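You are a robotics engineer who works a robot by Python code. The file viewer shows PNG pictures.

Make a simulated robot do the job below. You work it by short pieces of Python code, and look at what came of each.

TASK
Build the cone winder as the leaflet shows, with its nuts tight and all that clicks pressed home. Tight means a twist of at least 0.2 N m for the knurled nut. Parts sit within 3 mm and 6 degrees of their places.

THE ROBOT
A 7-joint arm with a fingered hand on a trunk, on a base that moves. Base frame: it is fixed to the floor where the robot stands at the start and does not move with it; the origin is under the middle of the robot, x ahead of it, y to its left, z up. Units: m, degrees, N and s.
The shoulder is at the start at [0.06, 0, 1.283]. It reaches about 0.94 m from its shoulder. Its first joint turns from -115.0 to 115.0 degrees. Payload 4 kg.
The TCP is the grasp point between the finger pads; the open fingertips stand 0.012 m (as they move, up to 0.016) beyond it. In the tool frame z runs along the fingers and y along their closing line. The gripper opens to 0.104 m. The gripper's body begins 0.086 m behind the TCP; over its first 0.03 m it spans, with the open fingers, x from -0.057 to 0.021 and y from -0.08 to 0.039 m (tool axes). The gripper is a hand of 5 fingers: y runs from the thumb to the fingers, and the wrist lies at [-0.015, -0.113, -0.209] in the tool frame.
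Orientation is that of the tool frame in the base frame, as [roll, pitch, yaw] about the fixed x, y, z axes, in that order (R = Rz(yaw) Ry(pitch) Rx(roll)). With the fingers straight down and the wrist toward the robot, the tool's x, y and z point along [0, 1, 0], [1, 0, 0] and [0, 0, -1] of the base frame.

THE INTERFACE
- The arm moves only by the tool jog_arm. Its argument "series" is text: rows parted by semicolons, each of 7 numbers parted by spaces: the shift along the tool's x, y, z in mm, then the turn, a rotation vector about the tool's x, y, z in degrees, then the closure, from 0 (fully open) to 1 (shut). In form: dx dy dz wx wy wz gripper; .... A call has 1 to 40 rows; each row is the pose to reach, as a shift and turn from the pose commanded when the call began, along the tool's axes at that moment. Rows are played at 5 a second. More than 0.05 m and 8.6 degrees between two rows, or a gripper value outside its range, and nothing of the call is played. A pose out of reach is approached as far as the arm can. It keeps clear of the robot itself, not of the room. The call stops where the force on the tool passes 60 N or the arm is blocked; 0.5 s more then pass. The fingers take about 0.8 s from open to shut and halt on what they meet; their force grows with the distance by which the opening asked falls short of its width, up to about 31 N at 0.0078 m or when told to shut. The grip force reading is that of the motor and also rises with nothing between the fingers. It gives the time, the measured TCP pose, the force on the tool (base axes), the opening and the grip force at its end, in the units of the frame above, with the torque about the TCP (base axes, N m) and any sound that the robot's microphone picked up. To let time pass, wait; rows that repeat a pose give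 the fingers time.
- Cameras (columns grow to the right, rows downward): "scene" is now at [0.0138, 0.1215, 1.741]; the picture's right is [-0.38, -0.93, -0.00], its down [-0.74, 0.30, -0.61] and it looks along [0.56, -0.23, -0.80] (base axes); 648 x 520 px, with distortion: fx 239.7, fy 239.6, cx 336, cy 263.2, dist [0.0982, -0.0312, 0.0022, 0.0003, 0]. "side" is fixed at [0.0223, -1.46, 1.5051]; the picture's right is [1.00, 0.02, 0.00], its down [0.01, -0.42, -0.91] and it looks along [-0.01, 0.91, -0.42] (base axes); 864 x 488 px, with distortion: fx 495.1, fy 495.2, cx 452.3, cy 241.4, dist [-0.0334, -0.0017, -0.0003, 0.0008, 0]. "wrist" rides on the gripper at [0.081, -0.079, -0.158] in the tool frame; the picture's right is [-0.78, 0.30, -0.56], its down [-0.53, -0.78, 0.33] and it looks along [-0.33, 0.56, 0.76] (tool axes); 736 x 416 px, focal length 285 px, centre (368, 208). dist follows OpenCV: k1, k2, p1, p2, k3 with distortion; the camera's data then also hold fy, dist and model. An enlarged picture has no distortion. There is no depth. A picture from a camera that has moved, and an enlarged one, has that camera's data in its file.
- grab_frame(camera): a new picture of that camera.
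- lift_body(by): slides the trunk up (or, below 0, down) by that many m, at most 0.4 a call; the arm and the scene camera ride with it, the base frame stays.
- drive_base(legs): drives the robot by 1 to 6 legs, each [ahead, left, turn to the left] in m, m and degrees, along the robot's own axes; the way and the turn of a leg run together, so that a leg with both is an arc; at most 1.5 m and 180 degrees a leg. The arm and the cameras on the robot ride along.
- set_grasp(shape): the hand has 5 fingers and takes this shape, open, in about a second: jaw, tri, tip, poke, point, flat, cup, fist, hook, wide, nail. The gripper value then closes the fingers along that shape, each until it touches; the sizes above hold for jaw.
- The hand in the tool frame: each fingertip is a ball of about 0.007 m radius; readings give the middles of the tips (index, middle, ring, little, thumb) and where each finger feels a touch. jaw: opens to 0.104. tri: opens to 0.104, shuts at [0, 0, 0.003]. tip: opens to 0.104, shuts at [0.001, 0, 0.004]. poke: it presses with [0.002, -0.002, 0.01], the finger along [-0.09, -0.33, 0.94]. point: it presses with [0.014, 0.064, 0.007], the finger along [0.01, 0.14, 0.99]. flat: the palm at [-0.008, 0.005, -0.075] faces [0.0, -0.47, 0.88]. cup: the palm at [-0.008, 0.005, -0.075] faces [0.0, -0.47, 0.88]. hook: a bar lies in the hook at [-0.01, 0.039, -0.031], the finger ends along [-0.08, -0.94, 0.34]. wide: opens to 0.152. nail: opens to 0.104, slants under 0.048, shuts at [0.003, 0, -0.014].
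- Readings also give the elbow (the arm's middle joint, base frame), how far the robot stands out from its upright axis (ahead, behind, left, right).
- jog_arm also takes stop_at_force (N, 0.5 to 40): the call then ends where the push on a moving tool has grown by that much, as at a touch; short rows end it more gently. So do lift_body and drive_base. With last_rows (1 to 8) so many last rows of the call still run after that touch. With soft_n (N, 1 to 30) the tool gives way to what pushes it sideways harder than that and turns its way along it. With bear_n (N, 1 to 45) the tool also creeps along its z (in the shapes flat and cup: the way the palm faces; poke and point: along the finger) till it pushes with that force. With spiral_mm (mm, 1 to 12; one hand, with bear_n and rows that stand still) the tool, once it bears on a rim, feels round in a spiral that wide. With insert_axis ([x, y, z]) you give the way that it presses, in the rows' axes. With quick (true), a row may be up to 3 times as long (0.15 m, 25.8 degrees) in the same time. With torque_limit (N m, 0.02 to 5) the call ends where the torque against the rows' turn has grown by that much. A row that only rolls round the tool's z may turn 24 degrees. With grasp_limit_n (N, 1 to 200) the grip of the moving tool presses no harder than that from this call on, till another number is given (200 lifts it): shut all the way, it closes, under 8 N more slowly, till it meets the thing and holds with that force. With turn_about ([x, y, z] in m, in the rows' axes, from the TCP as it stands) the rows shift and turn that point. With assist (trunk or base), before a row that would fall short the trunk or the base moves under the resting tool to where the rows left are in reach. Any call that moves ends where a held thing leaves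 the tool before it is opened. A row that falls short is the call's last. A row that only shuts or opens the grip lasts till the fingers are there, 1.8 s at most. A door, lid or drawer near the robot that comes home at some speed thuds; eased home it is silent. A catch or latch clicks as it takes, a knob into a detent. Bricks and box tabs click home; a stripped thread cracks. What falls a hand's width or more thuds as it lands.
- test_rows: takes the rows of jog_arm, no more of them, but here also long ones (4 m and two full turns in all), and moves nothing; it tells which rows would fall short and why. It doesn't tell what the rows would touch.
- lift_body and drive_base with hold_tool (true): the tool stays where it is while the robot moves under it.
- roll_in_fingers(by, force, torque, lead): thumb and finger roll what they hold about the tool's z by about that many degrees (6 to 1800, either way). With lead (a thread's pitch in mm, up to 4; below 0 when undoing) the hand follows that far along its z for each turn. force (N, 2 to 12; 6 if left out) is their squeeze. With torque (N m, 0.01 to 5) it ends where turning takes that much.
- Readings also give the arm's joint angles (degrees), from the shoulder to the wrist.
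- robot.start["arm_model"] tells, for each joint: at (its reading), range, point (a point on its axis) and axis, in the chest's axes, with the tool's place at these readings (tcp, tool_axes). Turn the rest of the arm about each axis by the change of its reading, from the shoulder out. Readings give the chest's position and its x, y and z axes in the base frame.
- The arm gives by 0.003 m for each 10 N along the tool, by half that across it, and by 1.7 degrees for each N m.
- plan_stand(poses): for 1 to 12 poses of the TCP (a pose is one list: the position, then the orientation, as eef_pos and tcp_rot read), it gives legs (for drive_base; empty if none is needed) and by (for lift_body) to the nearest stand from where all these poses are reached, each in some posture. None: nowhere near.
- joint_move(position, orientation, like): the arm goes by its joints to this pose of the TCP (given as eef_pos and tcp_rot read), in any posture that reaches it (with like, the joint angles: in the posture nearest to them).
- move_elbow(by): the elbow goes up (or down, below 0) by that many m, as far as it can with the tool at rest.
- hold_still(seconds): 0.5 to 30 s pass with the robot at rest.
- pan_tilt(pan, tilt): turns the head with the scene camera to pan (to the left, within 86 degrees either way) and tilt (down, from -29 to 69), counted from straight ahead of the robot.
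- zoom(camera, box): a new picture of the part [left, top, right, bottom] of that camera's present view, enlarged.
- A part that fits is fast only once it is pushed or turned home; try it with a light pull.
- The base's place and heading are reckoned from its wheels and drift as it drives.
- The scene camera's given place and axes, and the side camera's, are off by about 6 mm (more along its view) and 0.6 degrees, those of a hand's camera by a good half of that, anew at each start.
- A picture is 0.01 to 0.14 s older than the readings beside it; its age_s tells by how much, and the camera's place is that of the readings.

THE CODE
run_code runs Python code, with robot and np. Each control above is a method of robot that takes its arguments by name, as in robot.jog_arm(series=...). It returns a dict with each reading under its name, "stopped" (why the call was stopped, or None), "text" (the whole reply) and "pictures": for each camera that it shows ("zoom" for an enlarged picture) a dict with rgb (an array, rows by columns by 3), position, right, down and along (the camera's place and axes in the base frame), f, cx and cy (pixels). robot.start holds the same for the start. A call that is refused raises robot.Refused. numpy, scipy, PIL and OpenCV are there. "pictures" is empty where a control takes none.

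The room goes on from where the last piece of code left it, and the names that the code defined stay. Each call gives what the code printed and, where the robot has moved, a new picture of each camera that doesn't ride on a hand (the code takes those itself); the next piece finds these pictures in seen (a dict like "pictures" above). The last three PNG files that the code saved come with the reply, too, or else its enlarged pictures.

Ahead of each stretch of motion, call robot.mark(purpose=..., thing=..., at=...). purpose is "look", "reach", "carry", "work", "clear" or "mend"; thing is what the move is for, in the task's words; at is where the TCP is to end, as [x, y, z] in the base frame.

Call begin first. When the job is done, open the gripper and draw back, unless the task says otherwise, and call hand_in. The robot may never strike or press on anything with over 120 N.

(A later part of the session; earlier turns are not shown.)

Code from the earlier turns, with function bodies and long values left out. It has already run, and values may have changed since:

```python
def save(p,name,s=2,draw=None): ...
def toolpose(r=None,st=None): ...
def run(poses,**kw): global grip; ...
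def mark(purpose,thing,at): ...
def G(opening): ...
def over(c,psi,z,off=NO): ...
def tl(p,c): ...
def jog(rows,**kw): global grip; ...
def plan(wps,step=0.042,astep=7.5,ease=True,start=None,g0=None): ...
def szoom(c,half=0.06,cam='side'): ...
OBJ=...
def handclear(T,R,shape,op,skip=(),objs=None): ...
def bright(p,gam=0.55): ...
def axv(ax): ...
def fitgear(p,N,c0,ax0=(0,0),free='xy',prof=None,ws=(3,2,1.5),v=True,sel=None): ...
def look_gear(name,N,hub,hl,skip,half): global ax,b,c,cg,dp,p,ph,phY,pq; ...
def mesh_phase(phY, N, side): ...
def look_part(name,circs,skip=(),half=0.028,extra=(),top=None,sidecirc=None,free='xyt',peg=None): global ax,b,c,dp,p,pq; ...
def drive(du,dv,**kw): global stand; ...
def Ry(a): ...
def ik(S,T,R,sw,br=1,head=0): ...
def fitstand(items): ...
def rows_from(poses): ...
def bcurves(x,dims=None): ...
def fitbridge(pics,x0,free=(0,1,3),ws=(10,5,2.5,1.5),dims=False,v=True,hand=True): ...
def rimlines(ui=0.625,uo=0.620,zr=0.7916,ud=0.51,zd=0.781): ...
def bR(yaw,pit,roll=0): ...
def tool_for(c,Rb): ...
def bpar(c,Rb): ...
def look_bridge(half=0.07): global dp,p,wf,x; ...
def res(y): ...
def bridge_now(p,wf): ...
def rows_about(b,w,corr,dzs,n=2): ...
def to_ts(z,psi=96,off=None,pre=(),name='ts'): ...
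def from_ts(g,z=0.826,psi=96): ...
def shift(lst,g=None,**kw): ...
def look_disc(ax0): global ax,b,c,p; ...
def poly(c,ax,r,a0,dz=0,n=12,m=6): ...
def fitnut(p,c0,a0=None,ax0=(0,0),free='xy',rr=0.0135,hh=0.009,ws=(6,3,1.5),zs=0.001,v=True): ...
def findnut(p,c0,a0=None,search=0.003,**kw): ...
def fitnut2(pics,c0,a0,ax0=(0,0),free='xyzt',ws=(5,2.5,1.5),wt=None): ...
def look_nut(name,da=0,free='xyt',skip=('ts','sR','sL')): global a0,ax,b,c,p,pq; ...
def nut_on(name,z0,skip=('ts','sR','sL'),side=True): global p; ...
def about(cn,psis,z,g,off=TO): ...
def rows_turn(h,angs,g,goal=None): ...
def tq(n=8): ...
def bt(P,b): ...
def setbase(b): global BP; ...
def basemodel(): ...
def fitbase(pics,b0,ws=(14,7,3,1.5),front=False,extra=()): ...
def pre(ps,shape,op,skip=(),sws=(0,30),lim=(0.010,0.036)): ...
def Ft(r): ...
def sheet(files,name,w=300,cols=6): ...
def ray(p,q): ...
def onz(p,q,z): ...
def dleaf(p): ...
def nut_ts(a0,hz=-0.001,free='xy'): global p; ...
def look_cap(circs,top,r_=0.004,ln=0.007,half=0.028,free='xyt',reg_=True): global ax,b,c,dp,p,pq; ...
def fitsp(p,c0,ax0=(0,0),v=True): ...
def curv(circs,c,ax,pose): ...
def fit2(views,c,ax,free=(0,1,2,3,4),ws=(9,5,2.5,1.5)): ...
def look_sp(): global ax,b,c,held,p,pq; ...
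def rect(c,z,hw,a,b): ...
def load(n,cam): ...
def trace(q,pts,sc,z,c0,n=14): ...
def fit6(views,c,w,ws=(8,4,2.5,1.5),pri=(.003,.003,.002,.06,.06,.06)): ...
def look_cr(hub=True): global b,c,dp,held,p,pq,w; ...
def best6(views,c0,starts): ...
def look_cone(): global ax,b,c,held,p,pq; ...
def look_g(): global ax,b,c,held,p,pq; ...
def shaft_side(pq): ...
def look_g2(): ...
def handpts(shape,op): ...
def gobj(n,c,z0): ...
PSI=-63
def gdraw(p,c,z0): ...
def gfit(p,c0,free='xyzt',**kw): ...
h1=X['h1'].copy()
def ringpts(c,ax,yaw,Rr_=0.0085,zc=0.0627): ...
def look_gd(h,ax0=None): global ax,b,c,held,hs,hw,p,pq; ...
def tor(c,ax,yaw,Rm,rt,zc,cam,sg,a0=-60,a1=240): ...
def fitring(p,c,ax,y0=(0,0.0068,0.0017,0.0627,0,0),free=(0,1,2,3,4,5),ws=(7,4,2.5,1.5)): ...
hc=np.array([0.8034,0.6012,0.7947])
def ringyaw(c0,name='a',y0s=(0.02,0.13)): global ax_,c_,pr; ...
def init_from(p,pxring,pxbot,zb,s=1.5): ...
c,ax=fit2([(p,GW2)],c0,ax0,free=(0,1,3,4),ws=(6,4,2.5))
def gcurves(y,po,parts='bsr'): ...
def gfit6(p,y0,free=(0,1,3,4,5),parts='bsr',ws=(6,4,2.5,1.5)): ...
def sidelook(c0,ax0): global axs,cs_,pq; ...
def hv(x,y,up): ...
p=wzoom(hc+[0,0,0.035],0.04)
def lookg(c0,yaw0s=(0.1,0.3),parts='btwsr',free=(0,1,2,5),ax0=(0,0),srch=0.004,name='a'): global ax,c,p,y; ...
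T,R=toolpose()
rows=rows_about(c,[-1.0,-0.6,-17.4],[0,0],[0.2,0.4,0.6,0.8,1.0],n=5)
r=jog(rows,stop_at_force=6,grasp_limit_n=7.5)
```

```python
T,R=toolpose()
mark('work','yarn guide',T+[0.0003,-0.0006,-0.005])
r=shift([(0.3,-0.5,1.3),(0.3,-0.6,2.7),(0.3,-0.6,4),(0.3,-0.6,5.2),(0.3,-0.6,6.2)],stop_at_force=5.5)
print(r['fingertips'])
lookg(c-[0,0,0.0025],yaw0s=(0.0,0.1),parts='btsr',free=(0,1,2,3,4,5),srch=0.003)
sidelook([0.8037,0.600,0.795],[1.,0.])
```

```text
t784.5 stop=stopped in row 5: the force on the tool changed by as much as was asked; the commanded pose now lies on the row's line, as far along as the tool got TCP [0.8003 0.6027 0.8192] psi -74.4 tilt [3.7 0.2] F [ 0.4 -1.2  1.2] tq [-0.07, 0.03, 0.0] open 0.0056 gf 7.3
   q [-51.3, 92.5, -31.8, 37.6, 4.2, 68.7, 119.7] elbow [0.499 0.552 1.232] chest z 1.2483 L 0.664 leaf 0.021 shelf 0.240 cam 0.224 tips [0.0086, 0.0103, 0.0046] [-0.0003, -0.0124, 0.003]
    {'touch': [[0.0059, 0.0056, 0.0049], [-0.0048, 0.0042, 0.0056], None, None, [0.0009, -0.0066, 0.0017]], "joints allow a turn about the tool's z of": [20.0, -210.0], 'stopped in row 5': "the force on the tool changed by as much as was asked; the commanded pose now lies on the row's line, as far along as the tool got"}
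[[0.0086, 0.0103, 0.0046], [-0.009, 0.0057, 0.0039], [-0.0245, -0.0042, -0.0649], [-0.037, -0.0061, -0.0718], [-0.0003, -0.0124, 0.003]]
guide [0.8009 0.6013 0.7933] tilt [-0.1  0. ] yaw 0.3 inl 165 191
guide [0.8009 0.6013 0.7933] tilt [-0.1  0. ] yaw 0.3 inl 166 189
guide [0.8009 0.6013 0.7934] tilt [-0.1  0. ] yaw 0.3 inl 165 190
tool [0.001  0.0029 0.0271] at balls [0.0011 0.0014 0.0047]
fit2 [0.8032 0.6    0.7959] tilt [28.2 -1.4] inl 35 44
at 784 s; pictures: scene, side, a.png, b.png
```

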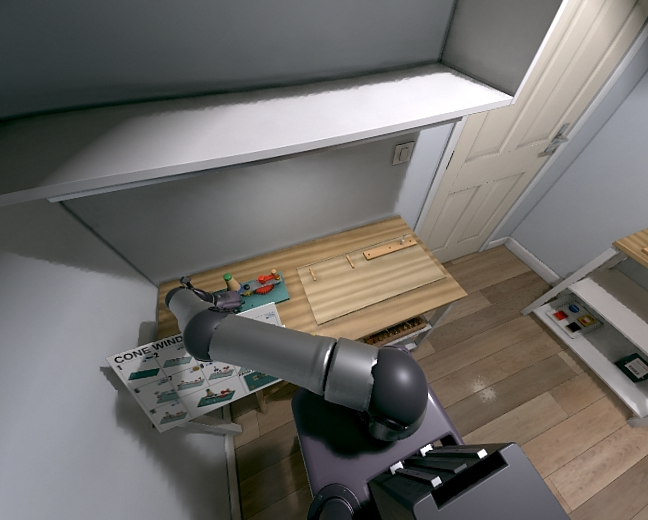

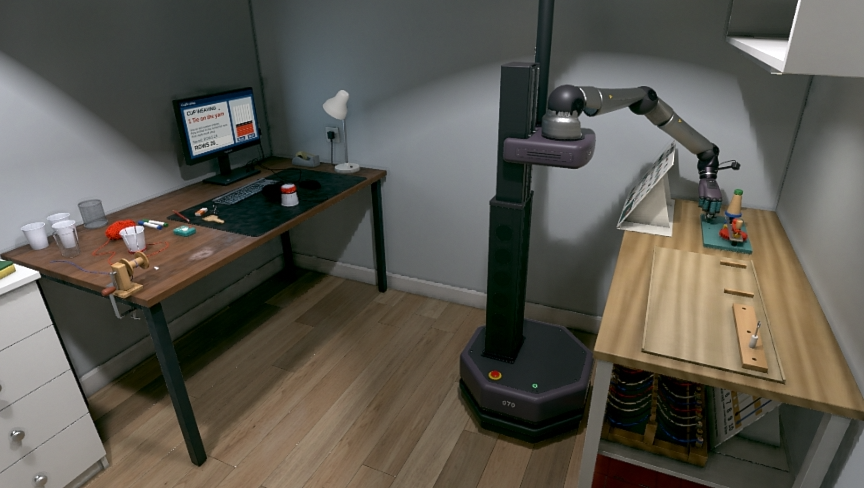

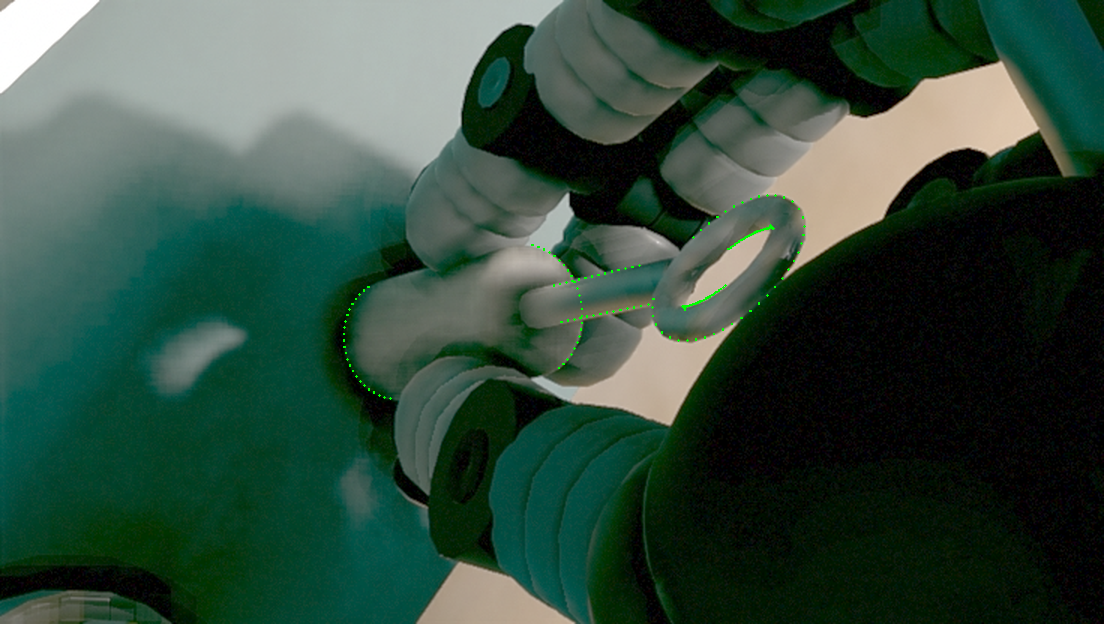

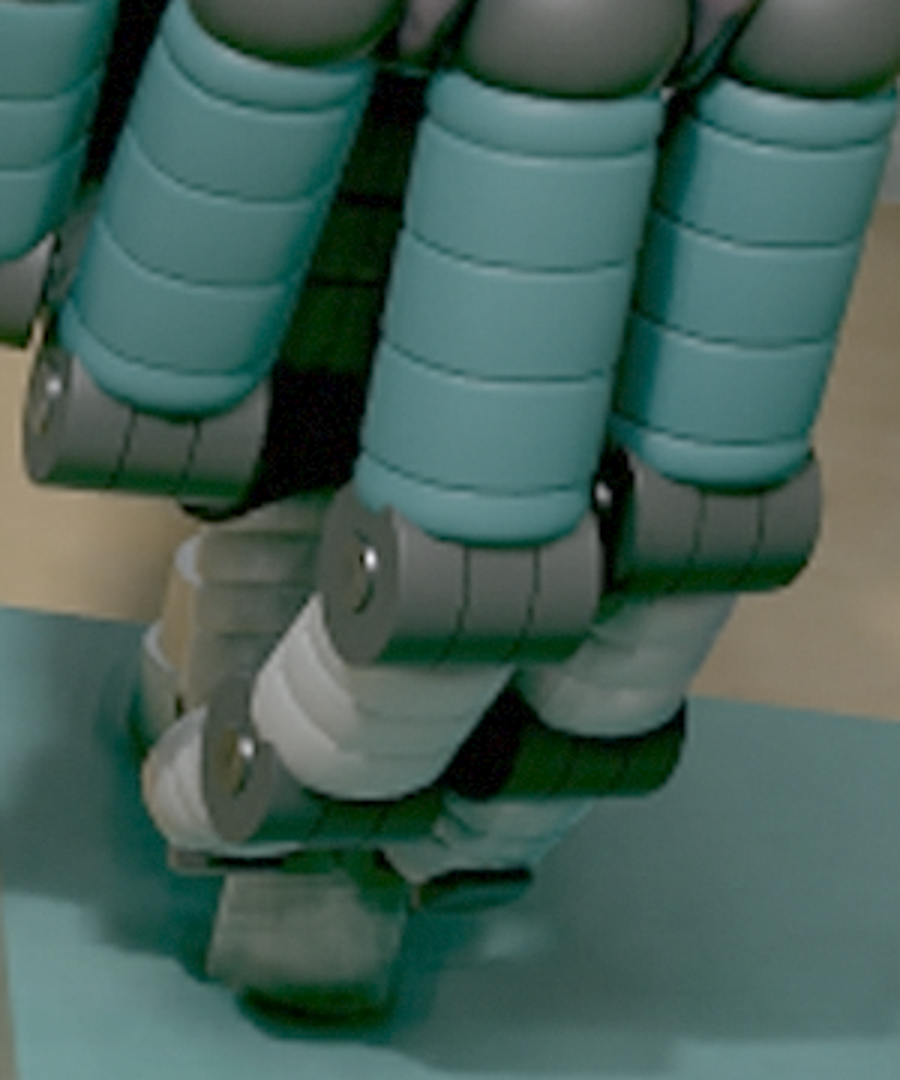

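```python
r=shift([(0.3,0.1,1),(0.4,0.1,2),(0.4,0.1,3),(0.4,0.1,4)],stop_at_force=10)
print(r['fingertips'])
lookg(c,yaw0s=(0.0,),parts='btsr',free=(0,1,2,3,4,5),srch=0.003)
```

```text
t785.5 stop=None TCP [0.8007 0.6023 0.8198] psi -74.4 tilt [3.6 0.2] F [-0.8 -2.   7. ] tq [-0.05, -0.02, -0.01] open 0.0063 gf 8.2
   q [-51.1, 92.8, -31.8, 37.1, 4.2, 68.9, 119.8] elbow [0.5   0.554 1.231] chest z 1.2469 L 0.664 leaf 0.021 shelf 0.240 cam 0.224 tips [0.0086, 0.0103, 0.0046] [-0.0003, -0.0124, 0.003]
    {'touch': [[0.0061, 0.0057, 0.0045], [-0.0054, 0.0024, 0.0074], None, None, [0.0008, -0.0055, 0.002]], "joints allow a turn about the tool's z of": [20.0, -210.0]}
[[0.0086, 0.0103, 0.0046], [-0.0089, 0.0055, 0.0034], [-0.0245, -0.0042, -0.0649], [-0.037, -0.0061, -0.0718], [-0.0003, -0.0124, 0.003]]
guide [0.8009 0.6013 0.7915] tilt [ 0.1 -0. ] yaw 0.5 inl 160 193
guide [0.8009 0.6014 0.7917] tilt [ 0.1 -0. ] yaw 0.4 inl 160 191
tool [0.0009 0.0027 0.0268] at balls [0.001  0.0013 0.0043]
at 786 s; pictures: scene, side, a.png
```

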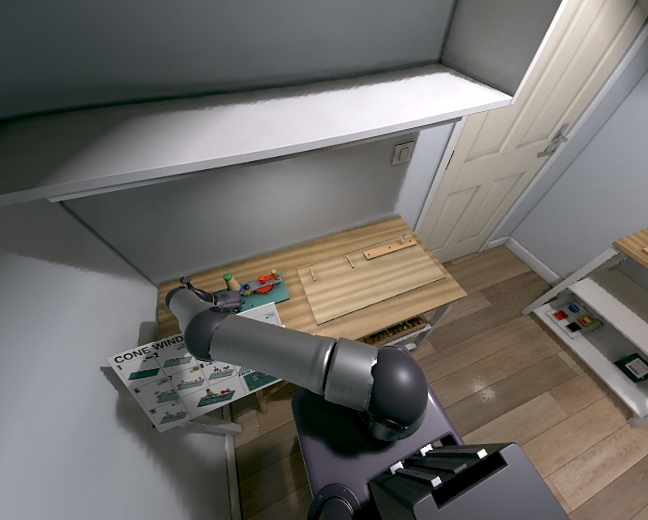

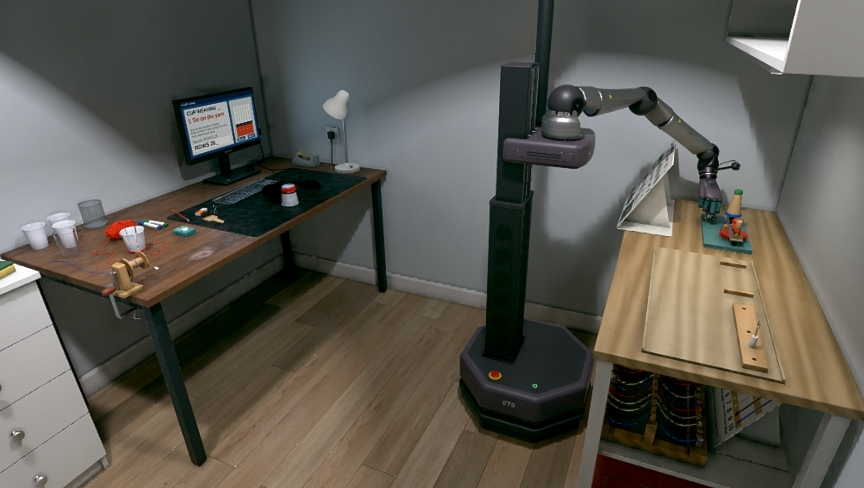

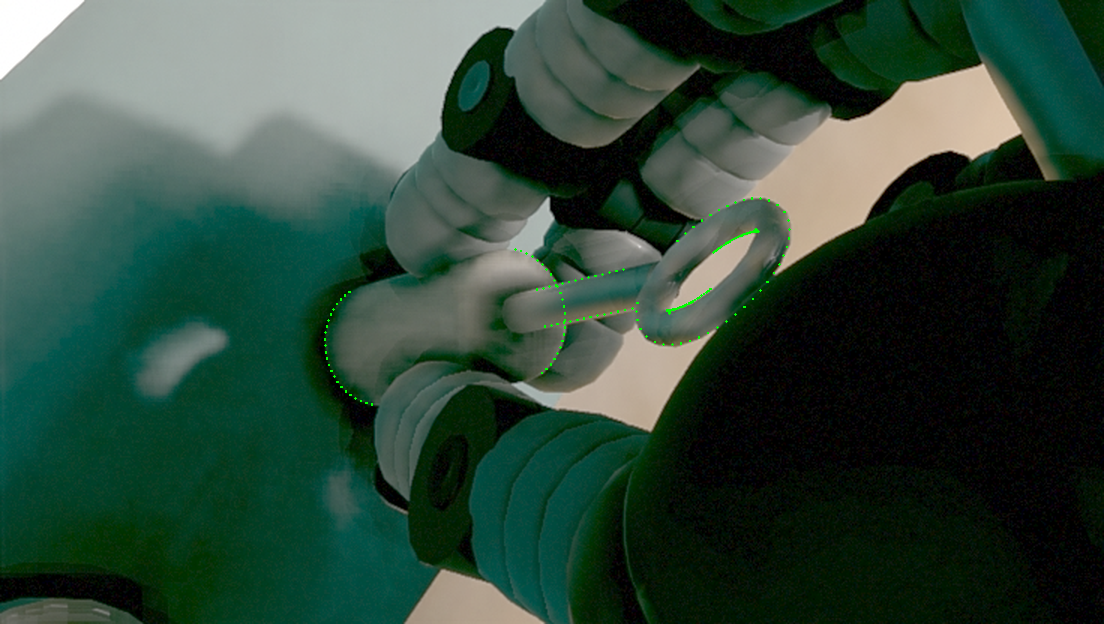

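```python
r=shift([(0.0,-0.1,0.5),(-0.1,-0.2,1.5),(-0.1,-0.2,2.5)],stop_at_force=10,grasp_limit_n=10)
print(r['fingertips'])
lookg(c,yaw0s=(0.0,),parts='btsr',free=(0,1,2,3,4,5),srch=0.003)
```

```text
t786.5 stop=None TCP [0.8006 0.6025 0.8193] psi -74.3 tilt [3.6 0.3] F [-1.4 -2.7 13.1] tq [-0.07, 0.01, -0.02] open 0.0065 gf 10.4
   q [-51.1, 93.1, -31.8, 36.6, 4.1, 69.1, 119.9] elbow [0.501 0.552 1.228] chest z 1.2473 L 0.665 leaf 0.020 shelf 0.241 cam 0.223 tips [0.0086, 0.0103, 0.0046] [0.0004, -0.0106, 0.002]
    {'touch': [[0.006, 0.0061, 0.0033], [-0.0047, 0.0031, 0.0065], None, None, [0.0005, -0.0061, 0.0022]], "joints allow a turn about the tool's z of": [20.0, -210.0]}
[[0.0086, 0.0103, 0.0046], [-0.0089, 0.0055, 0.0034], [-0.0245, -0.0042, -0.0649], [-0.037, -0.0061, -0.0718], [0.0004, -0.0106, 0.002]]
guide [0.801  0.6025 0.7923] tilt [ 0.1 -0. ] yaw 0.5 inl 159 192
guide [0.8011 0.6025 0.7925] tilt [ 0.1 -0. ] yaw 0.4 inl 162 187
tool [0.0008 0.0028 0.026 ] at balls [0.0009 0.0014 0.0036]
at 786 s; pictures: scene, side, a.png
```

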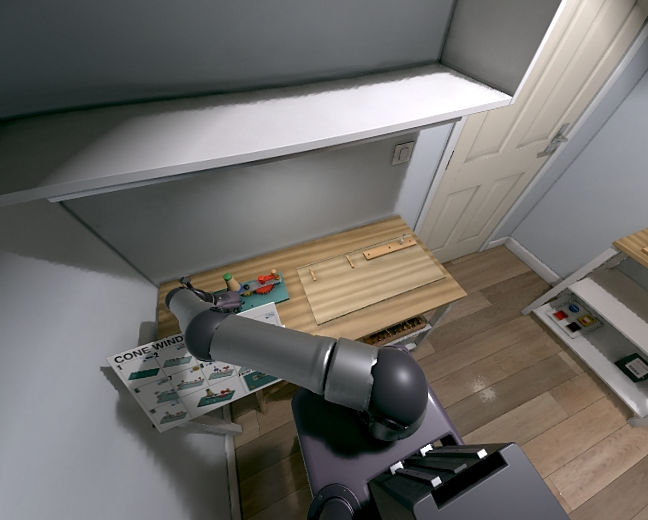

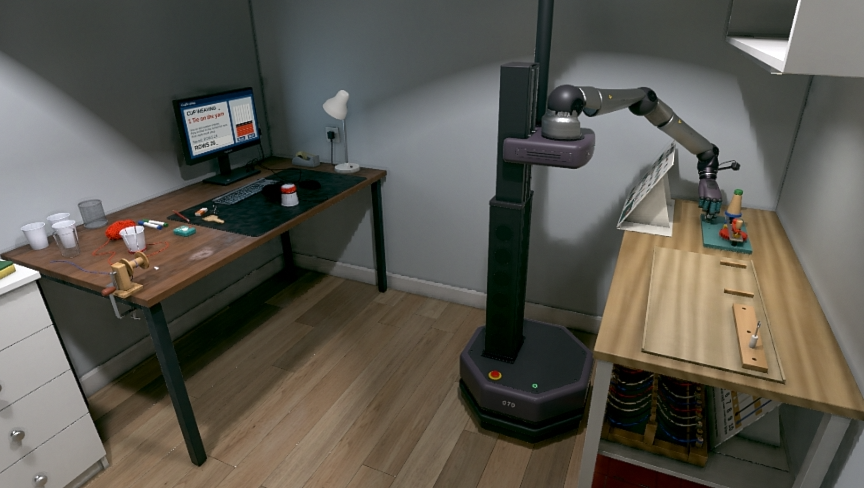

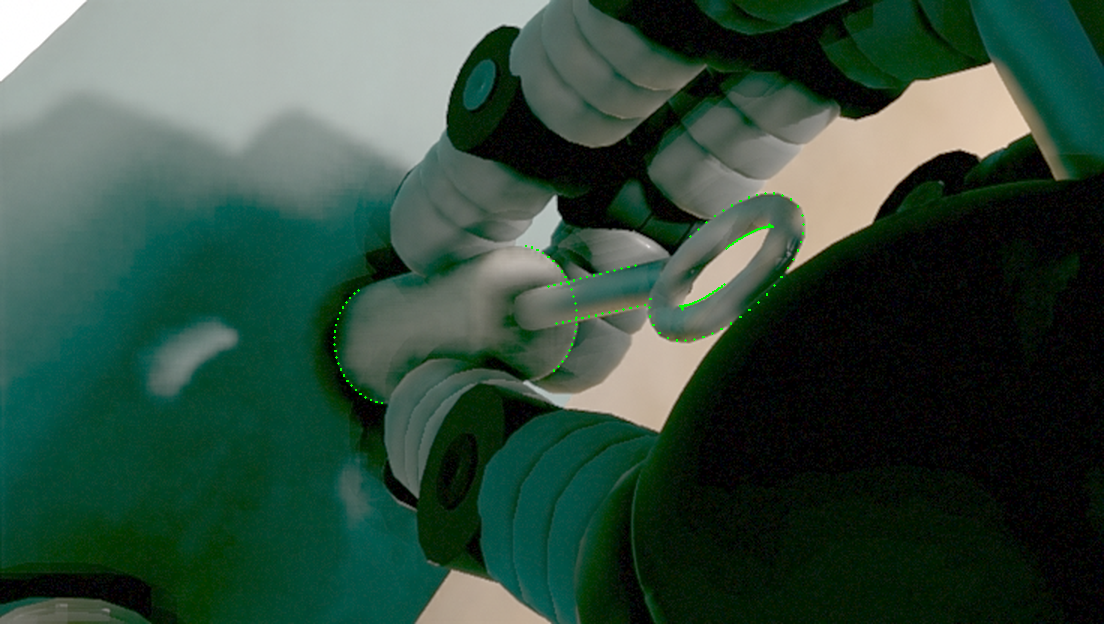

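```python
T,R=toolpose()
mark('mend','yarn guide',T+[0,0,0.011])
r=shift([(0,-0.2,-2.5),(0.1,-0.4,-5.5),(0.1,-0.4,-9),(0.1,-0.4,-12.5),(0.1,-0.4,-15)],stop_at_force=19,grasp_limit_n=7.5)
print(r['fingertips'])
lookg(c+[0,0,0.0105],yaw0s=(0.0,),parts='btsr',free=(0,1,2,3,4,5),srch=0.003,name='c')
held=tl(p,c);look_gd(h1,ax)
```

```text
t788.0 stop=None TCP [0.8007 0.6023 0.8281] psi -74.4 tilt [3.7 0.2] F [-0.6 -0.  -0.5] tq [-0.02, 0.01, 0.0] open 0.0043 gf 7.2
   q [-51.5, 91.2, -31.8, 39.0, 4.1, 68.5, 119.3] elbow [0.5   0.552 1.237] chest z 1.2464 L 0.660 leaf 0.027 shelf 0.234 cam 0.222 tips [0.0086, 0.0103, 0.0046] [0.0002, -0.0125, 0.0035]
    {'touch': [[0.0063, 0.0055, 0.004], [-0.004, 0.0042, 0.006], None, None, [0.0006, -0.006, 0.0027]], "joints allow a turn about the tool's z of": [20.0, -210.0]}
[[0.0086, 0.0103, 0.0046], [-0.0087, 0.0056, 0.0045], [-0.0245, -0.0042, -0.0649], [-0.037, -0.0061, -0.0718], [0.0002, -0.0125, 0.0035]]
guide [0.8026 0.6022 0.8021] tilt [ 1.1 -0. ] yaw -0.0 inl 166 185
guide [0.8026 0.6022 0.8021] tilt [1.1 0. ] yaw -0.0 inl 166 185
tool [0.0015 0.002  0.0266] at balls [0.0015 0.0009 0.0042]
reg dp [-0.13 -0.91 -0.34] [ 0.025 -0.001 -0.016] n 101 inl 101 med 0.02
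fit2 [0.8034 0.6019 0.8026] tilt [ 1.3 -0. ] inl 83 107
fit2 [0.803  0.6011 0.7947] tilt [0. 0.] inl 18 21
fit2 [0.8042 0.6019 0.8019] tilt [ 1.3 -0. ] inl 84 86
fit2 [0.8045 0.6    0.7946] tilt [0. 0.] inl 28 37
held [0.0015 0.0019 0.0266] wrist peg-hole mm [ 0.3835  1.0323 -1.118 ] side du,dz [-0.3124 -1.7065]
at 788 s; pictures: scene, side, c.png, a.png, b.png
```

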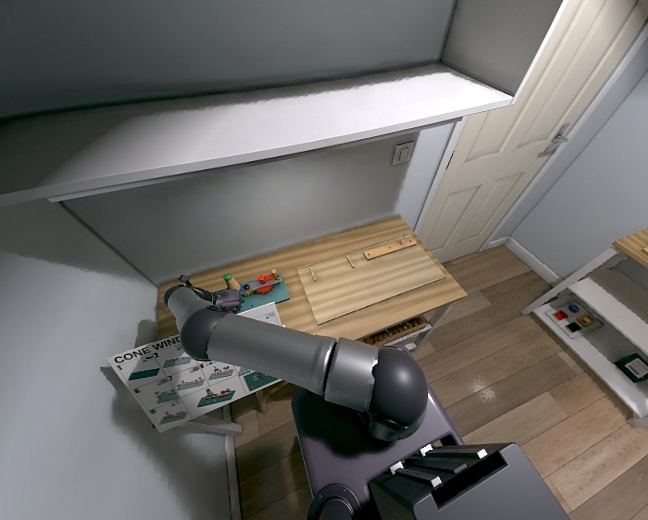

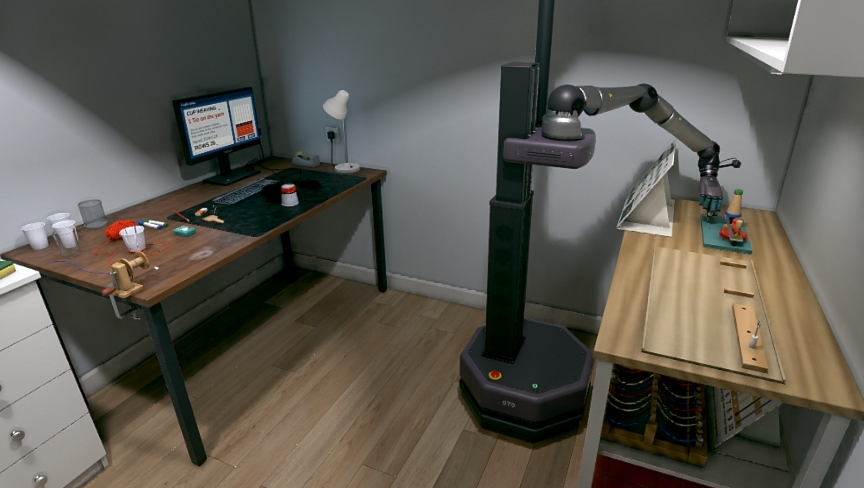

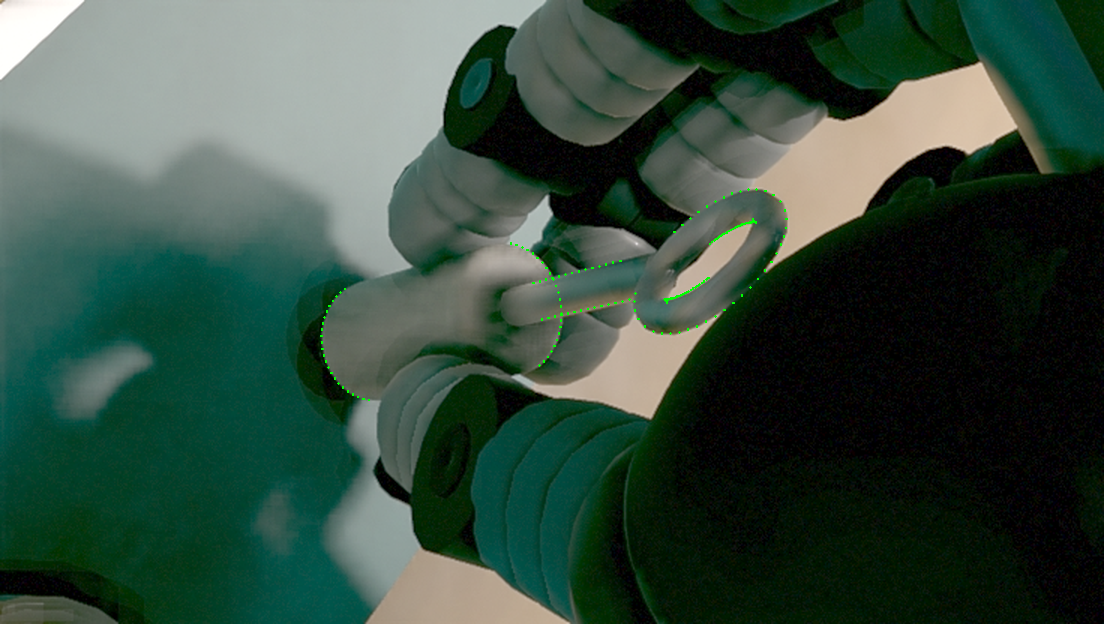

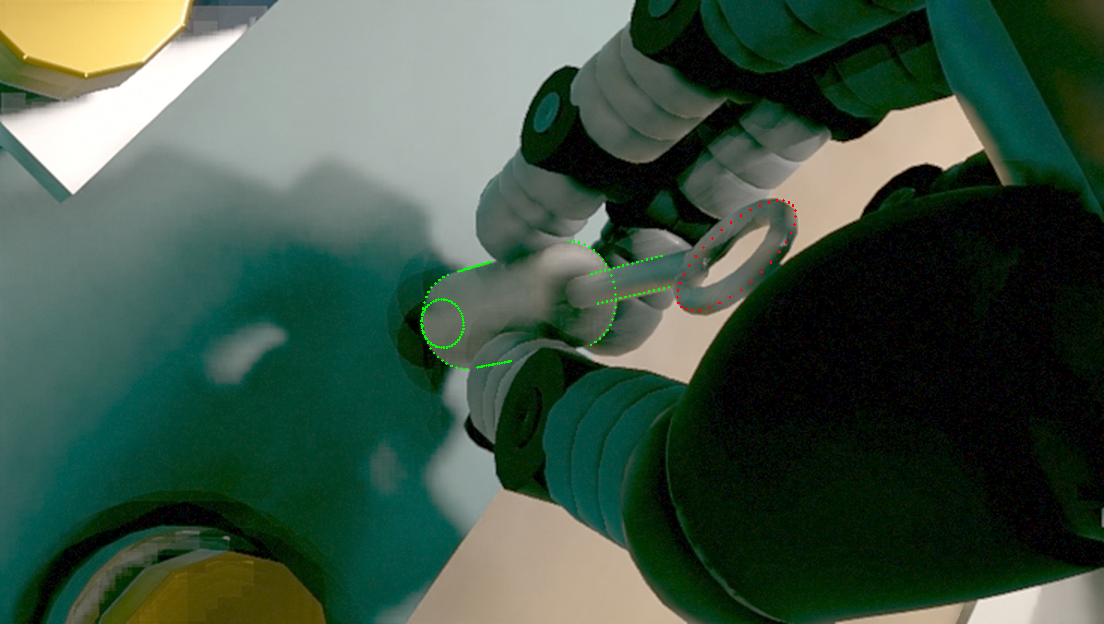

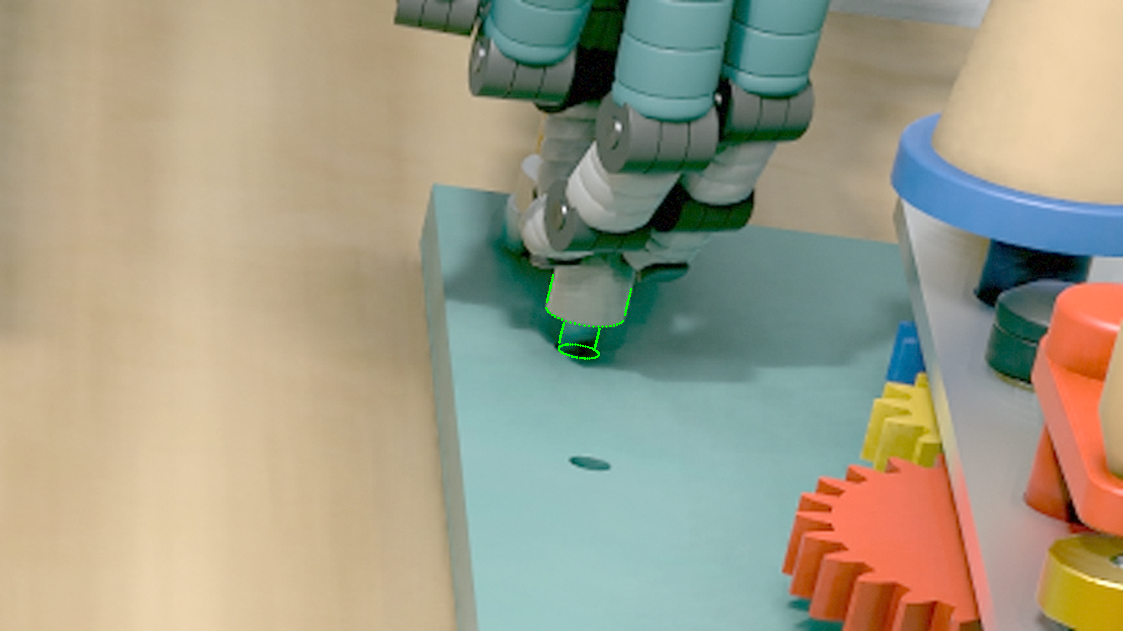

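```python
T,R=toolpose()
mark('work','yarn guide',T+[0,0,-0.010])
r=shift([(-0.2,0.0,1.5),(-0.2,0.1,4),(-0.2,0.2,6.5),(-0.2,0.2,8.5),(-0.2,0.2,10),(-0.2,0.2,11.5)],stop_at_force=10)
print(r['fingertips'])
lookg(c-[0.001,0,0.009],yaw0s=(0.0,),parts='btsr',free=(0,1,2,3,4,5),srch=0.003)
```

```text
t789.5 stop=None TCP [0.8004 0.603  0.8191] psi -74.4 tilt [3.7 0.2] F [-0.7 -1.2  4.7] tq [-0.01, 0.02, 0.01] open 0.0046 gf 7.2
   q [-51.2, 92.6, -31.7, 37.5, 4.1, 68.6, 119.8] elbow [0.503 0.552 1.233] chest z 1.2465 L 0.665 leaf 0.022 shelf 0.237 cam 0.224 tips [0.0086, 0.0103, 0.0046] [0.0002, -0.0125, 0.0035]
    {'touch': [[0.0065, 0.0058, 0.0045], [-0.0045, 0.0033, 0.0057], None, None, [0.0007, -0.0064, 0.0036]], "joints allow a turn about the tool's z of": [20.0, -210.0], 'heard': 'snap'}
[[0.0086, 0.0103, 0.0046], [-0.0087, 0.0056, 0.0045], [-0.0245, -0.0042, -0.0649], [-0.037, -0.0061, -0.0718], [0.0002, -0.0125, 0.0035]]
guide [0.8032 0.6018 0.793 ] tilt [-0.  0.] yaw 0.2 inl 151 180
guide [0.8032 0.6018 0.7929] tilt [0. 0.] yaw 0.2 inl 151 183
tool [0.0011 0.0024 0.0265] at balls [0.0012 0.001  0.0041]
at 789 s; pictures: scene, side, a.png
```

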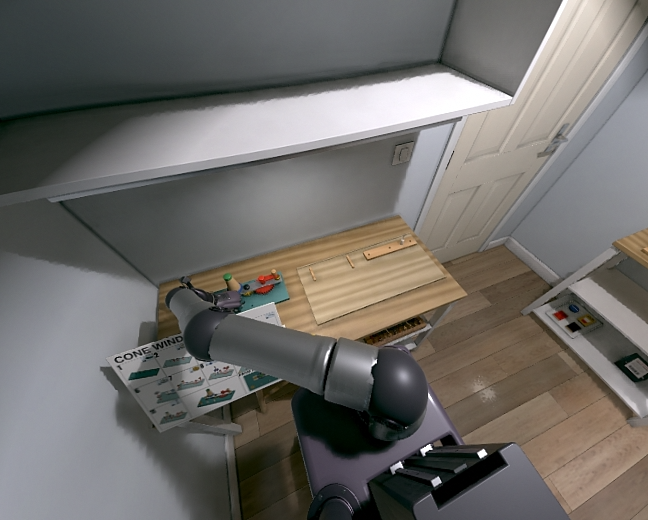

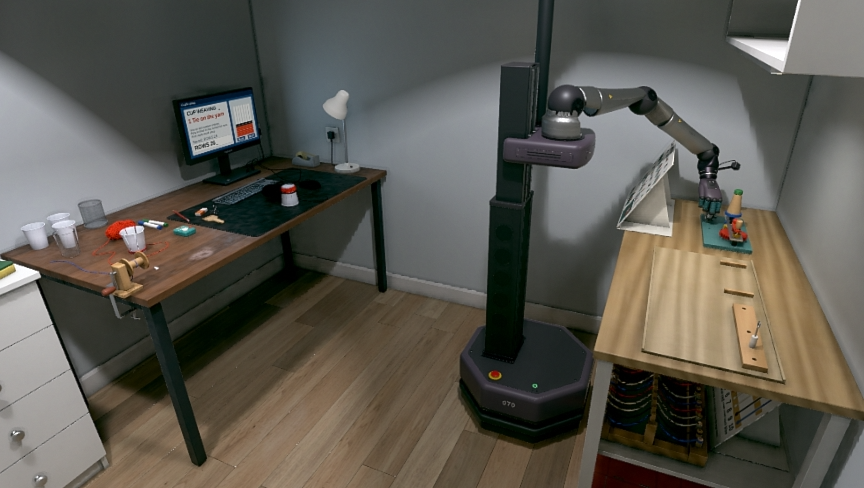

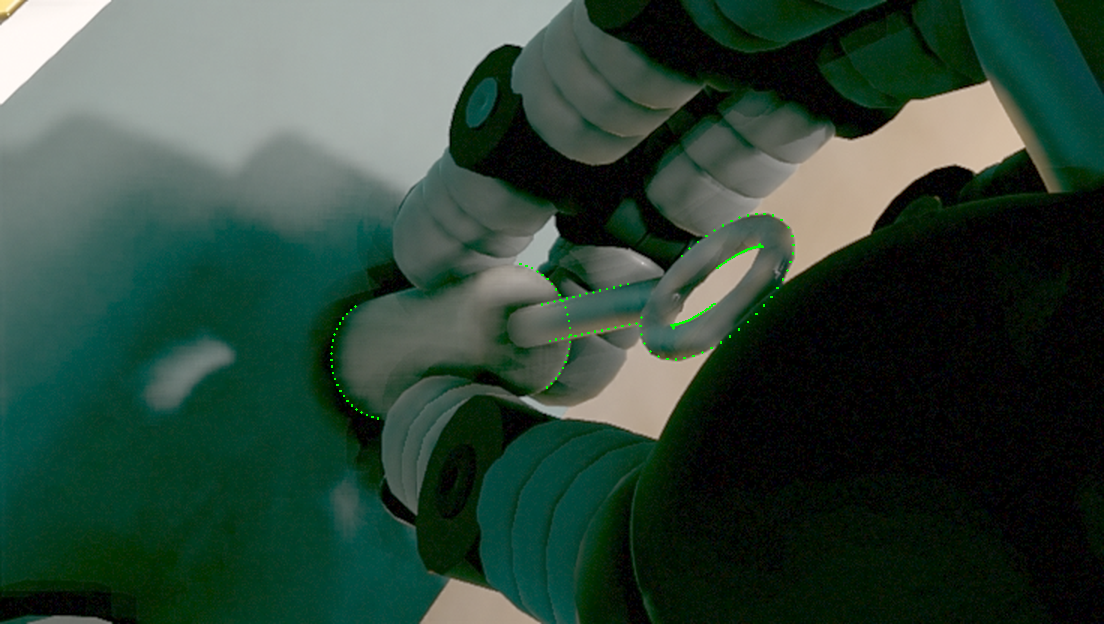

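```python
OBJ.update(gobj('a',np.array([0.8025,0.6015]),0.7935))
T,R=toolpose();g_=G(0.030)
gt=np.array([0.8579,-0.2110,0.80])
e=over(gt,PSI,0.894,off=(0.0003,0.0))
ps=[(T+[0,0,0.001],R,g_)]+[(T+[0.0005,-0.0005,dz],R,g_) for dz in (0.008,0.028,0.055)]
ps+=plan([(0.801,0.585,0.905,-72,g_,3,0),(0.80,0.42,0.935,-66,g_,1,0),(0.825,0.08,0.93,PSI,g_),(0.854,-0.185,0.908,PSI,g_),(*e,g_)],start=ps[-1][:2],g0=g_,step=0.045)
pre(ps,'tri',0.030,sws=(-45,0,30),lim=(0.008,0.036))
for t,R_,g in ps[:8]: print(np.round(t,4),handclear(t,R_,'tri',0.030)[0])
mark('clear','yarn guide',ps[3][0])
mark('reach','yarn guide',e)
r=run(ps)
lookg(gt,yaw0s=(0.0,),srch=0.006)
s2=szoom(hc+[0,0,0.04],0.04);save(bright(s2),'c',1.1)
```

```text
rows 25 Lmax 0.664 leaf 0.015 shelf 0.083 cam 0.208 hand (np.float64(5.7), 'ar', 'index')
[0.8004 0.603  0.8201] (np.float64(5.7), 'ar', 'index')
[0.8009 0.6025 0.8271] (np.float64(6.3), 'ar', 'mid')
[0.8009 0.6025 0.8471] (np.float64(6.3), 'ar', 'mid')
[0.8009 0.6025 0.8741] (np.float64(6.7), 'ar', 'mid')
[0.801  0.5934 0.8958] (np.float64(21.8), 'ar', 'thumb')
[0.8008 0.5572 0.9167] (np.float64(43.7), 'ar', 'thumb')
[0.8005 0.5155 0.9263] (np.float64(69.4), 'cone2', 'thumb')
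[0.8002 0.473  0.9321] (np.float64(67.0), 'crankk', 'index')
t795.6 stop=None TCP [ 0.8584 -0.2131  0.8897] psi -63.0 tilt [0.2 0.2] F [ 0.5 -0.4 -0.1] tq [0.01, -0.01, -0.02] open 0.0307 gf 0.0
   q [34.5, 84.1, -11.0, 38.2, -15.3, 26.1, 42.7] elbow [0.571 0.083 1.282] chest z 1.2485 L 0.662 leaf 0.392 shelf 0.158 cam 0.588 tips [0.0088, 0.022, 0.0036] [0.0003, -0.0227, 0.0035]
    {"joints allow a turn about the tool's z of": [30.0, -60.0]}
guide [ 0.8563 -0.2132  0.7985] tilt [0. 0.] yaw -0.6 inl 186 211
guide [ 0.8563 -0.2132  0.7985] tilt [0. 0.] yaw -0.6 inl 186 211
tool [-0.0007 -0.001   0.0905] at balls [-0.0006 -0.0011  0.068 ]
at 796 s; pictures: scene, side, a.png, c.png
```

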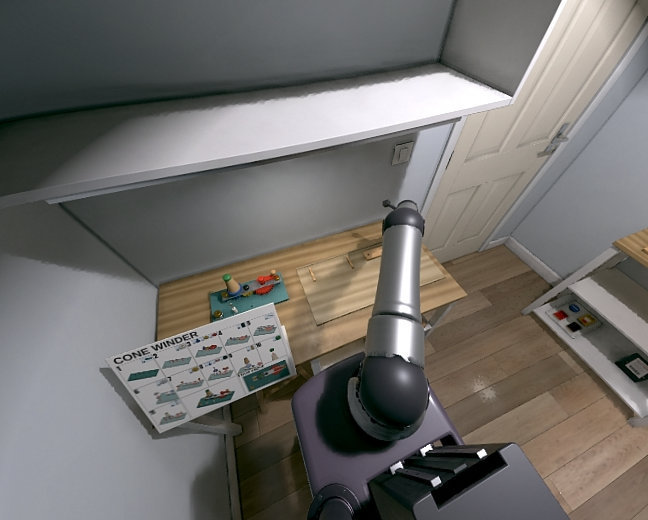

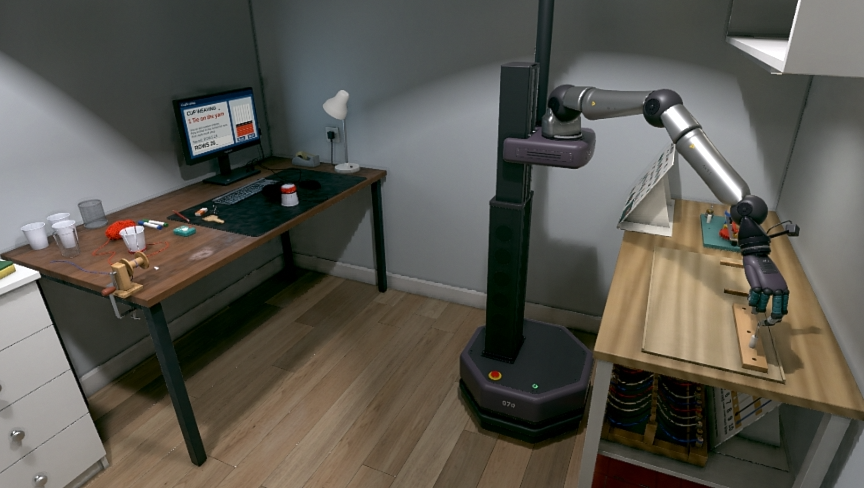

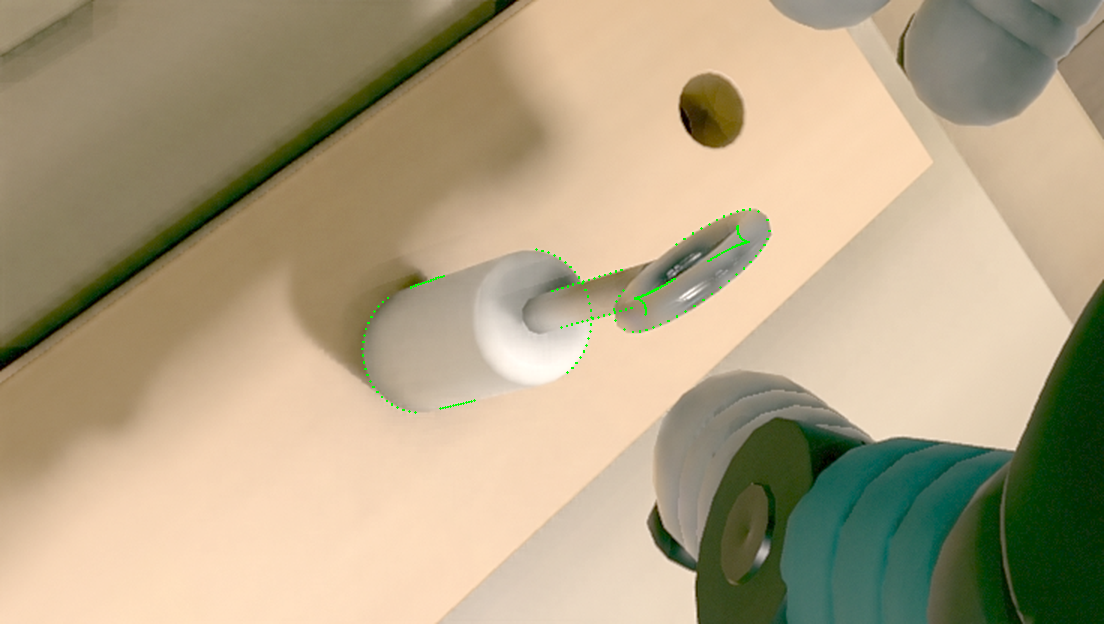

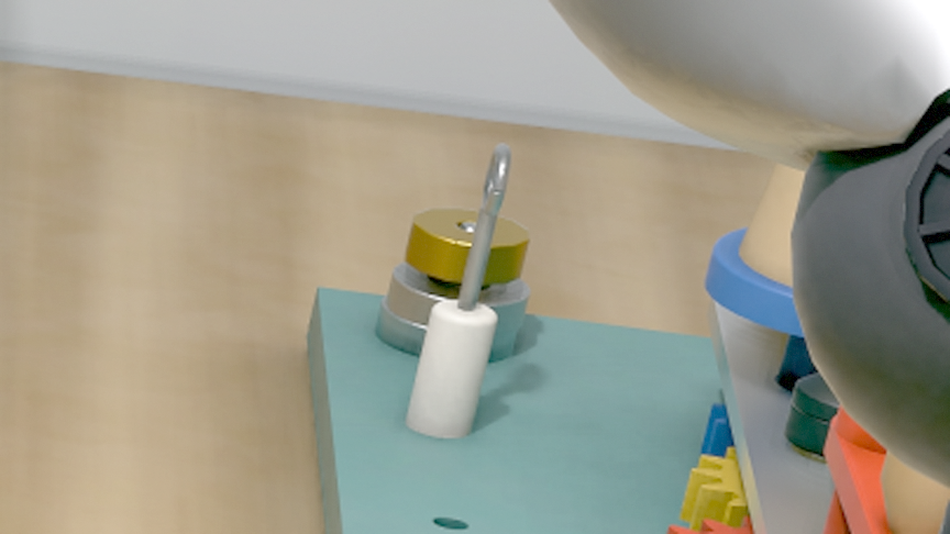

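```python
T,R=toolpose()
d=R@(tl(p,c)-np.array([0.0006,-0.0002,0.0255]));print(d)
mark('reach','yarn guide',T+d)
r=shift([(d[0]*1e3*s,d[1]*1e3*s,-d[2]*1e3*k) for s,k in ((0.7,0.07),(1,0.2),(1,0.45),(1,0.72),(1,0.92),(1,1))],stop_at_force=3)
lookg(c,yaw0s=(0.0,))
```

```text
[-0.0014  0.0004 -0.065 ]
t798.7 stop=None TCP [ 0.8581 -0.2116  0.8241] psi -63.0 tilt [0.2 0.2] F [0.3 0.3 0.3] tq [0.0, -0.03, -0.02] open 0.0307 gf 0.0
   q [34.9, 94.1, -12.3, 29.0, -15.0, 25.6, 44.5] elbow [0.571 0.08  1.224] chest z 1.2485 L 0.679 leaf 0.366 shelf 0.203 cam 0.588 tips [0.0088, 0.022, 0.0036] [0.0003, -0.0227, 0.0035]
    {"joints allow a turn about the tool's z of": [20.0, -50.0]}
guide [ 0.8575 -0.2107  0.7982] tilt [0. 0.] yaw -0.6 inl 180 191
guide [ 0.8575 -0.2107  0.7982] tilt [0. 0.] yaw -0.6 inl 173 191
tool [-0.0001  0.0002  0.025 ] at balls [-0.      0.0001  0.0025]
at 799 s; pictures: scene, side, a.png
```

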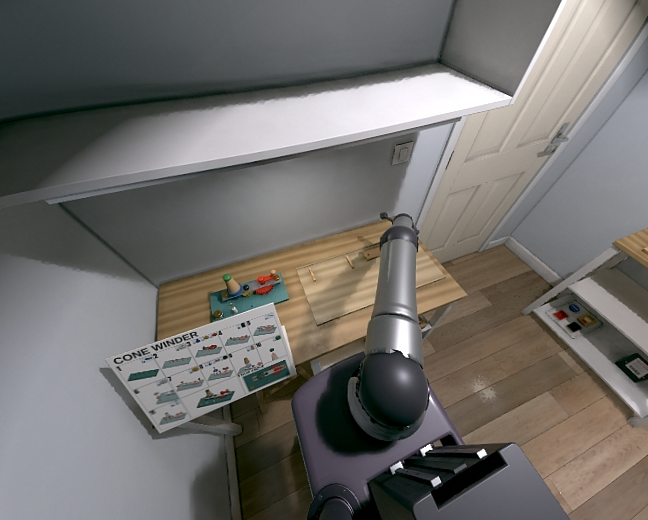

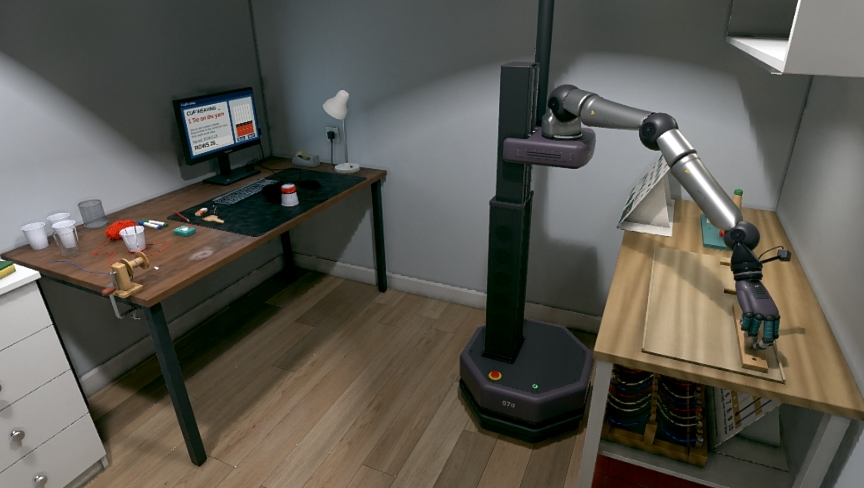

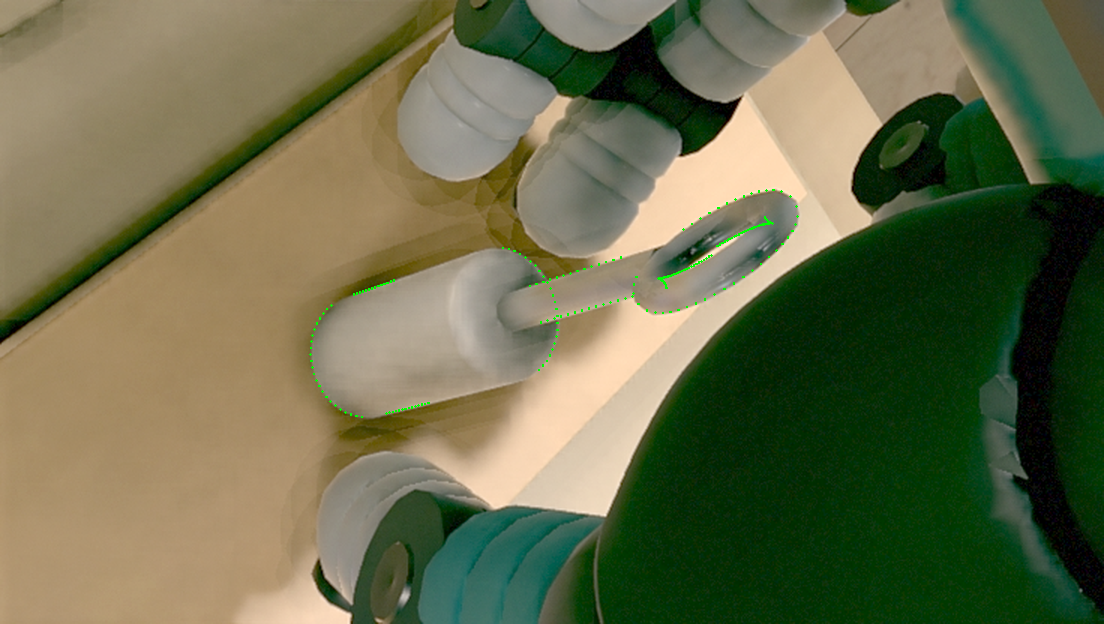

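```python
r=jog([np.r_[0,0,0,0,0,0,1]],grasp_limit_n=7.2)
print(r['fingertips'])
lookg(c,yaw0s=(0.0,),parts='btsr',free=(0,1,2,3,4,5),srch=0.002);held=tl(p,c)
```

```text
t800.4 stop=None TCP [ 0.8581 -0.2116  0.8243] psi -63.0 tilt [0.2 0.2] F [-1.1  1.1  2.2] tq [0.02, -0.04, -0.01] open 0.0044 gf 5.2
   q [34.9, 94.1, -12.3, 28.9, -15.0, 25.6, 44.5] elbow [0.571 0.08  1.224] chest z 1.2485 L 0.679 leaf 0.366 shelf 0.203 cam 0.588 tips [0.0089, 0.0099, 0.005] [0.0002, -0.0113, 0.0036]
    {'mean force': [0.07, 0.08, -0.08], 'touch': [[0.0059, 0.0056, 0.0049], [-0.0047, 0.0066, 0.0034], None, None, [0.0001, -0.005, 0.0032]], "joints allow a turn about the tool's z of": [20.0, -50.0]}
[[0.0089, 0.0099, 0.005], [-0.0084, 0.0093, 0.0035], [-0.0253, -0.0073, -0.0573], [-0.0361, -0.0076, -0.0642], [0.0002, -0.0113, 0.0036]]
guide [ 0.8582 -0.2114  0.7998] tilt [0.5 1.3] yaw 3.4 inl 152 180
guide [ 0.8582 -0.2114  0.7997] tilt [0.6 1.3] yaw 3.5 inl 153 180
tool [0.0003 0.0012 0.0237] at balls [0.0007 0.0016 0.0012]
at 800 s; pictures: scene, side, a.png
```

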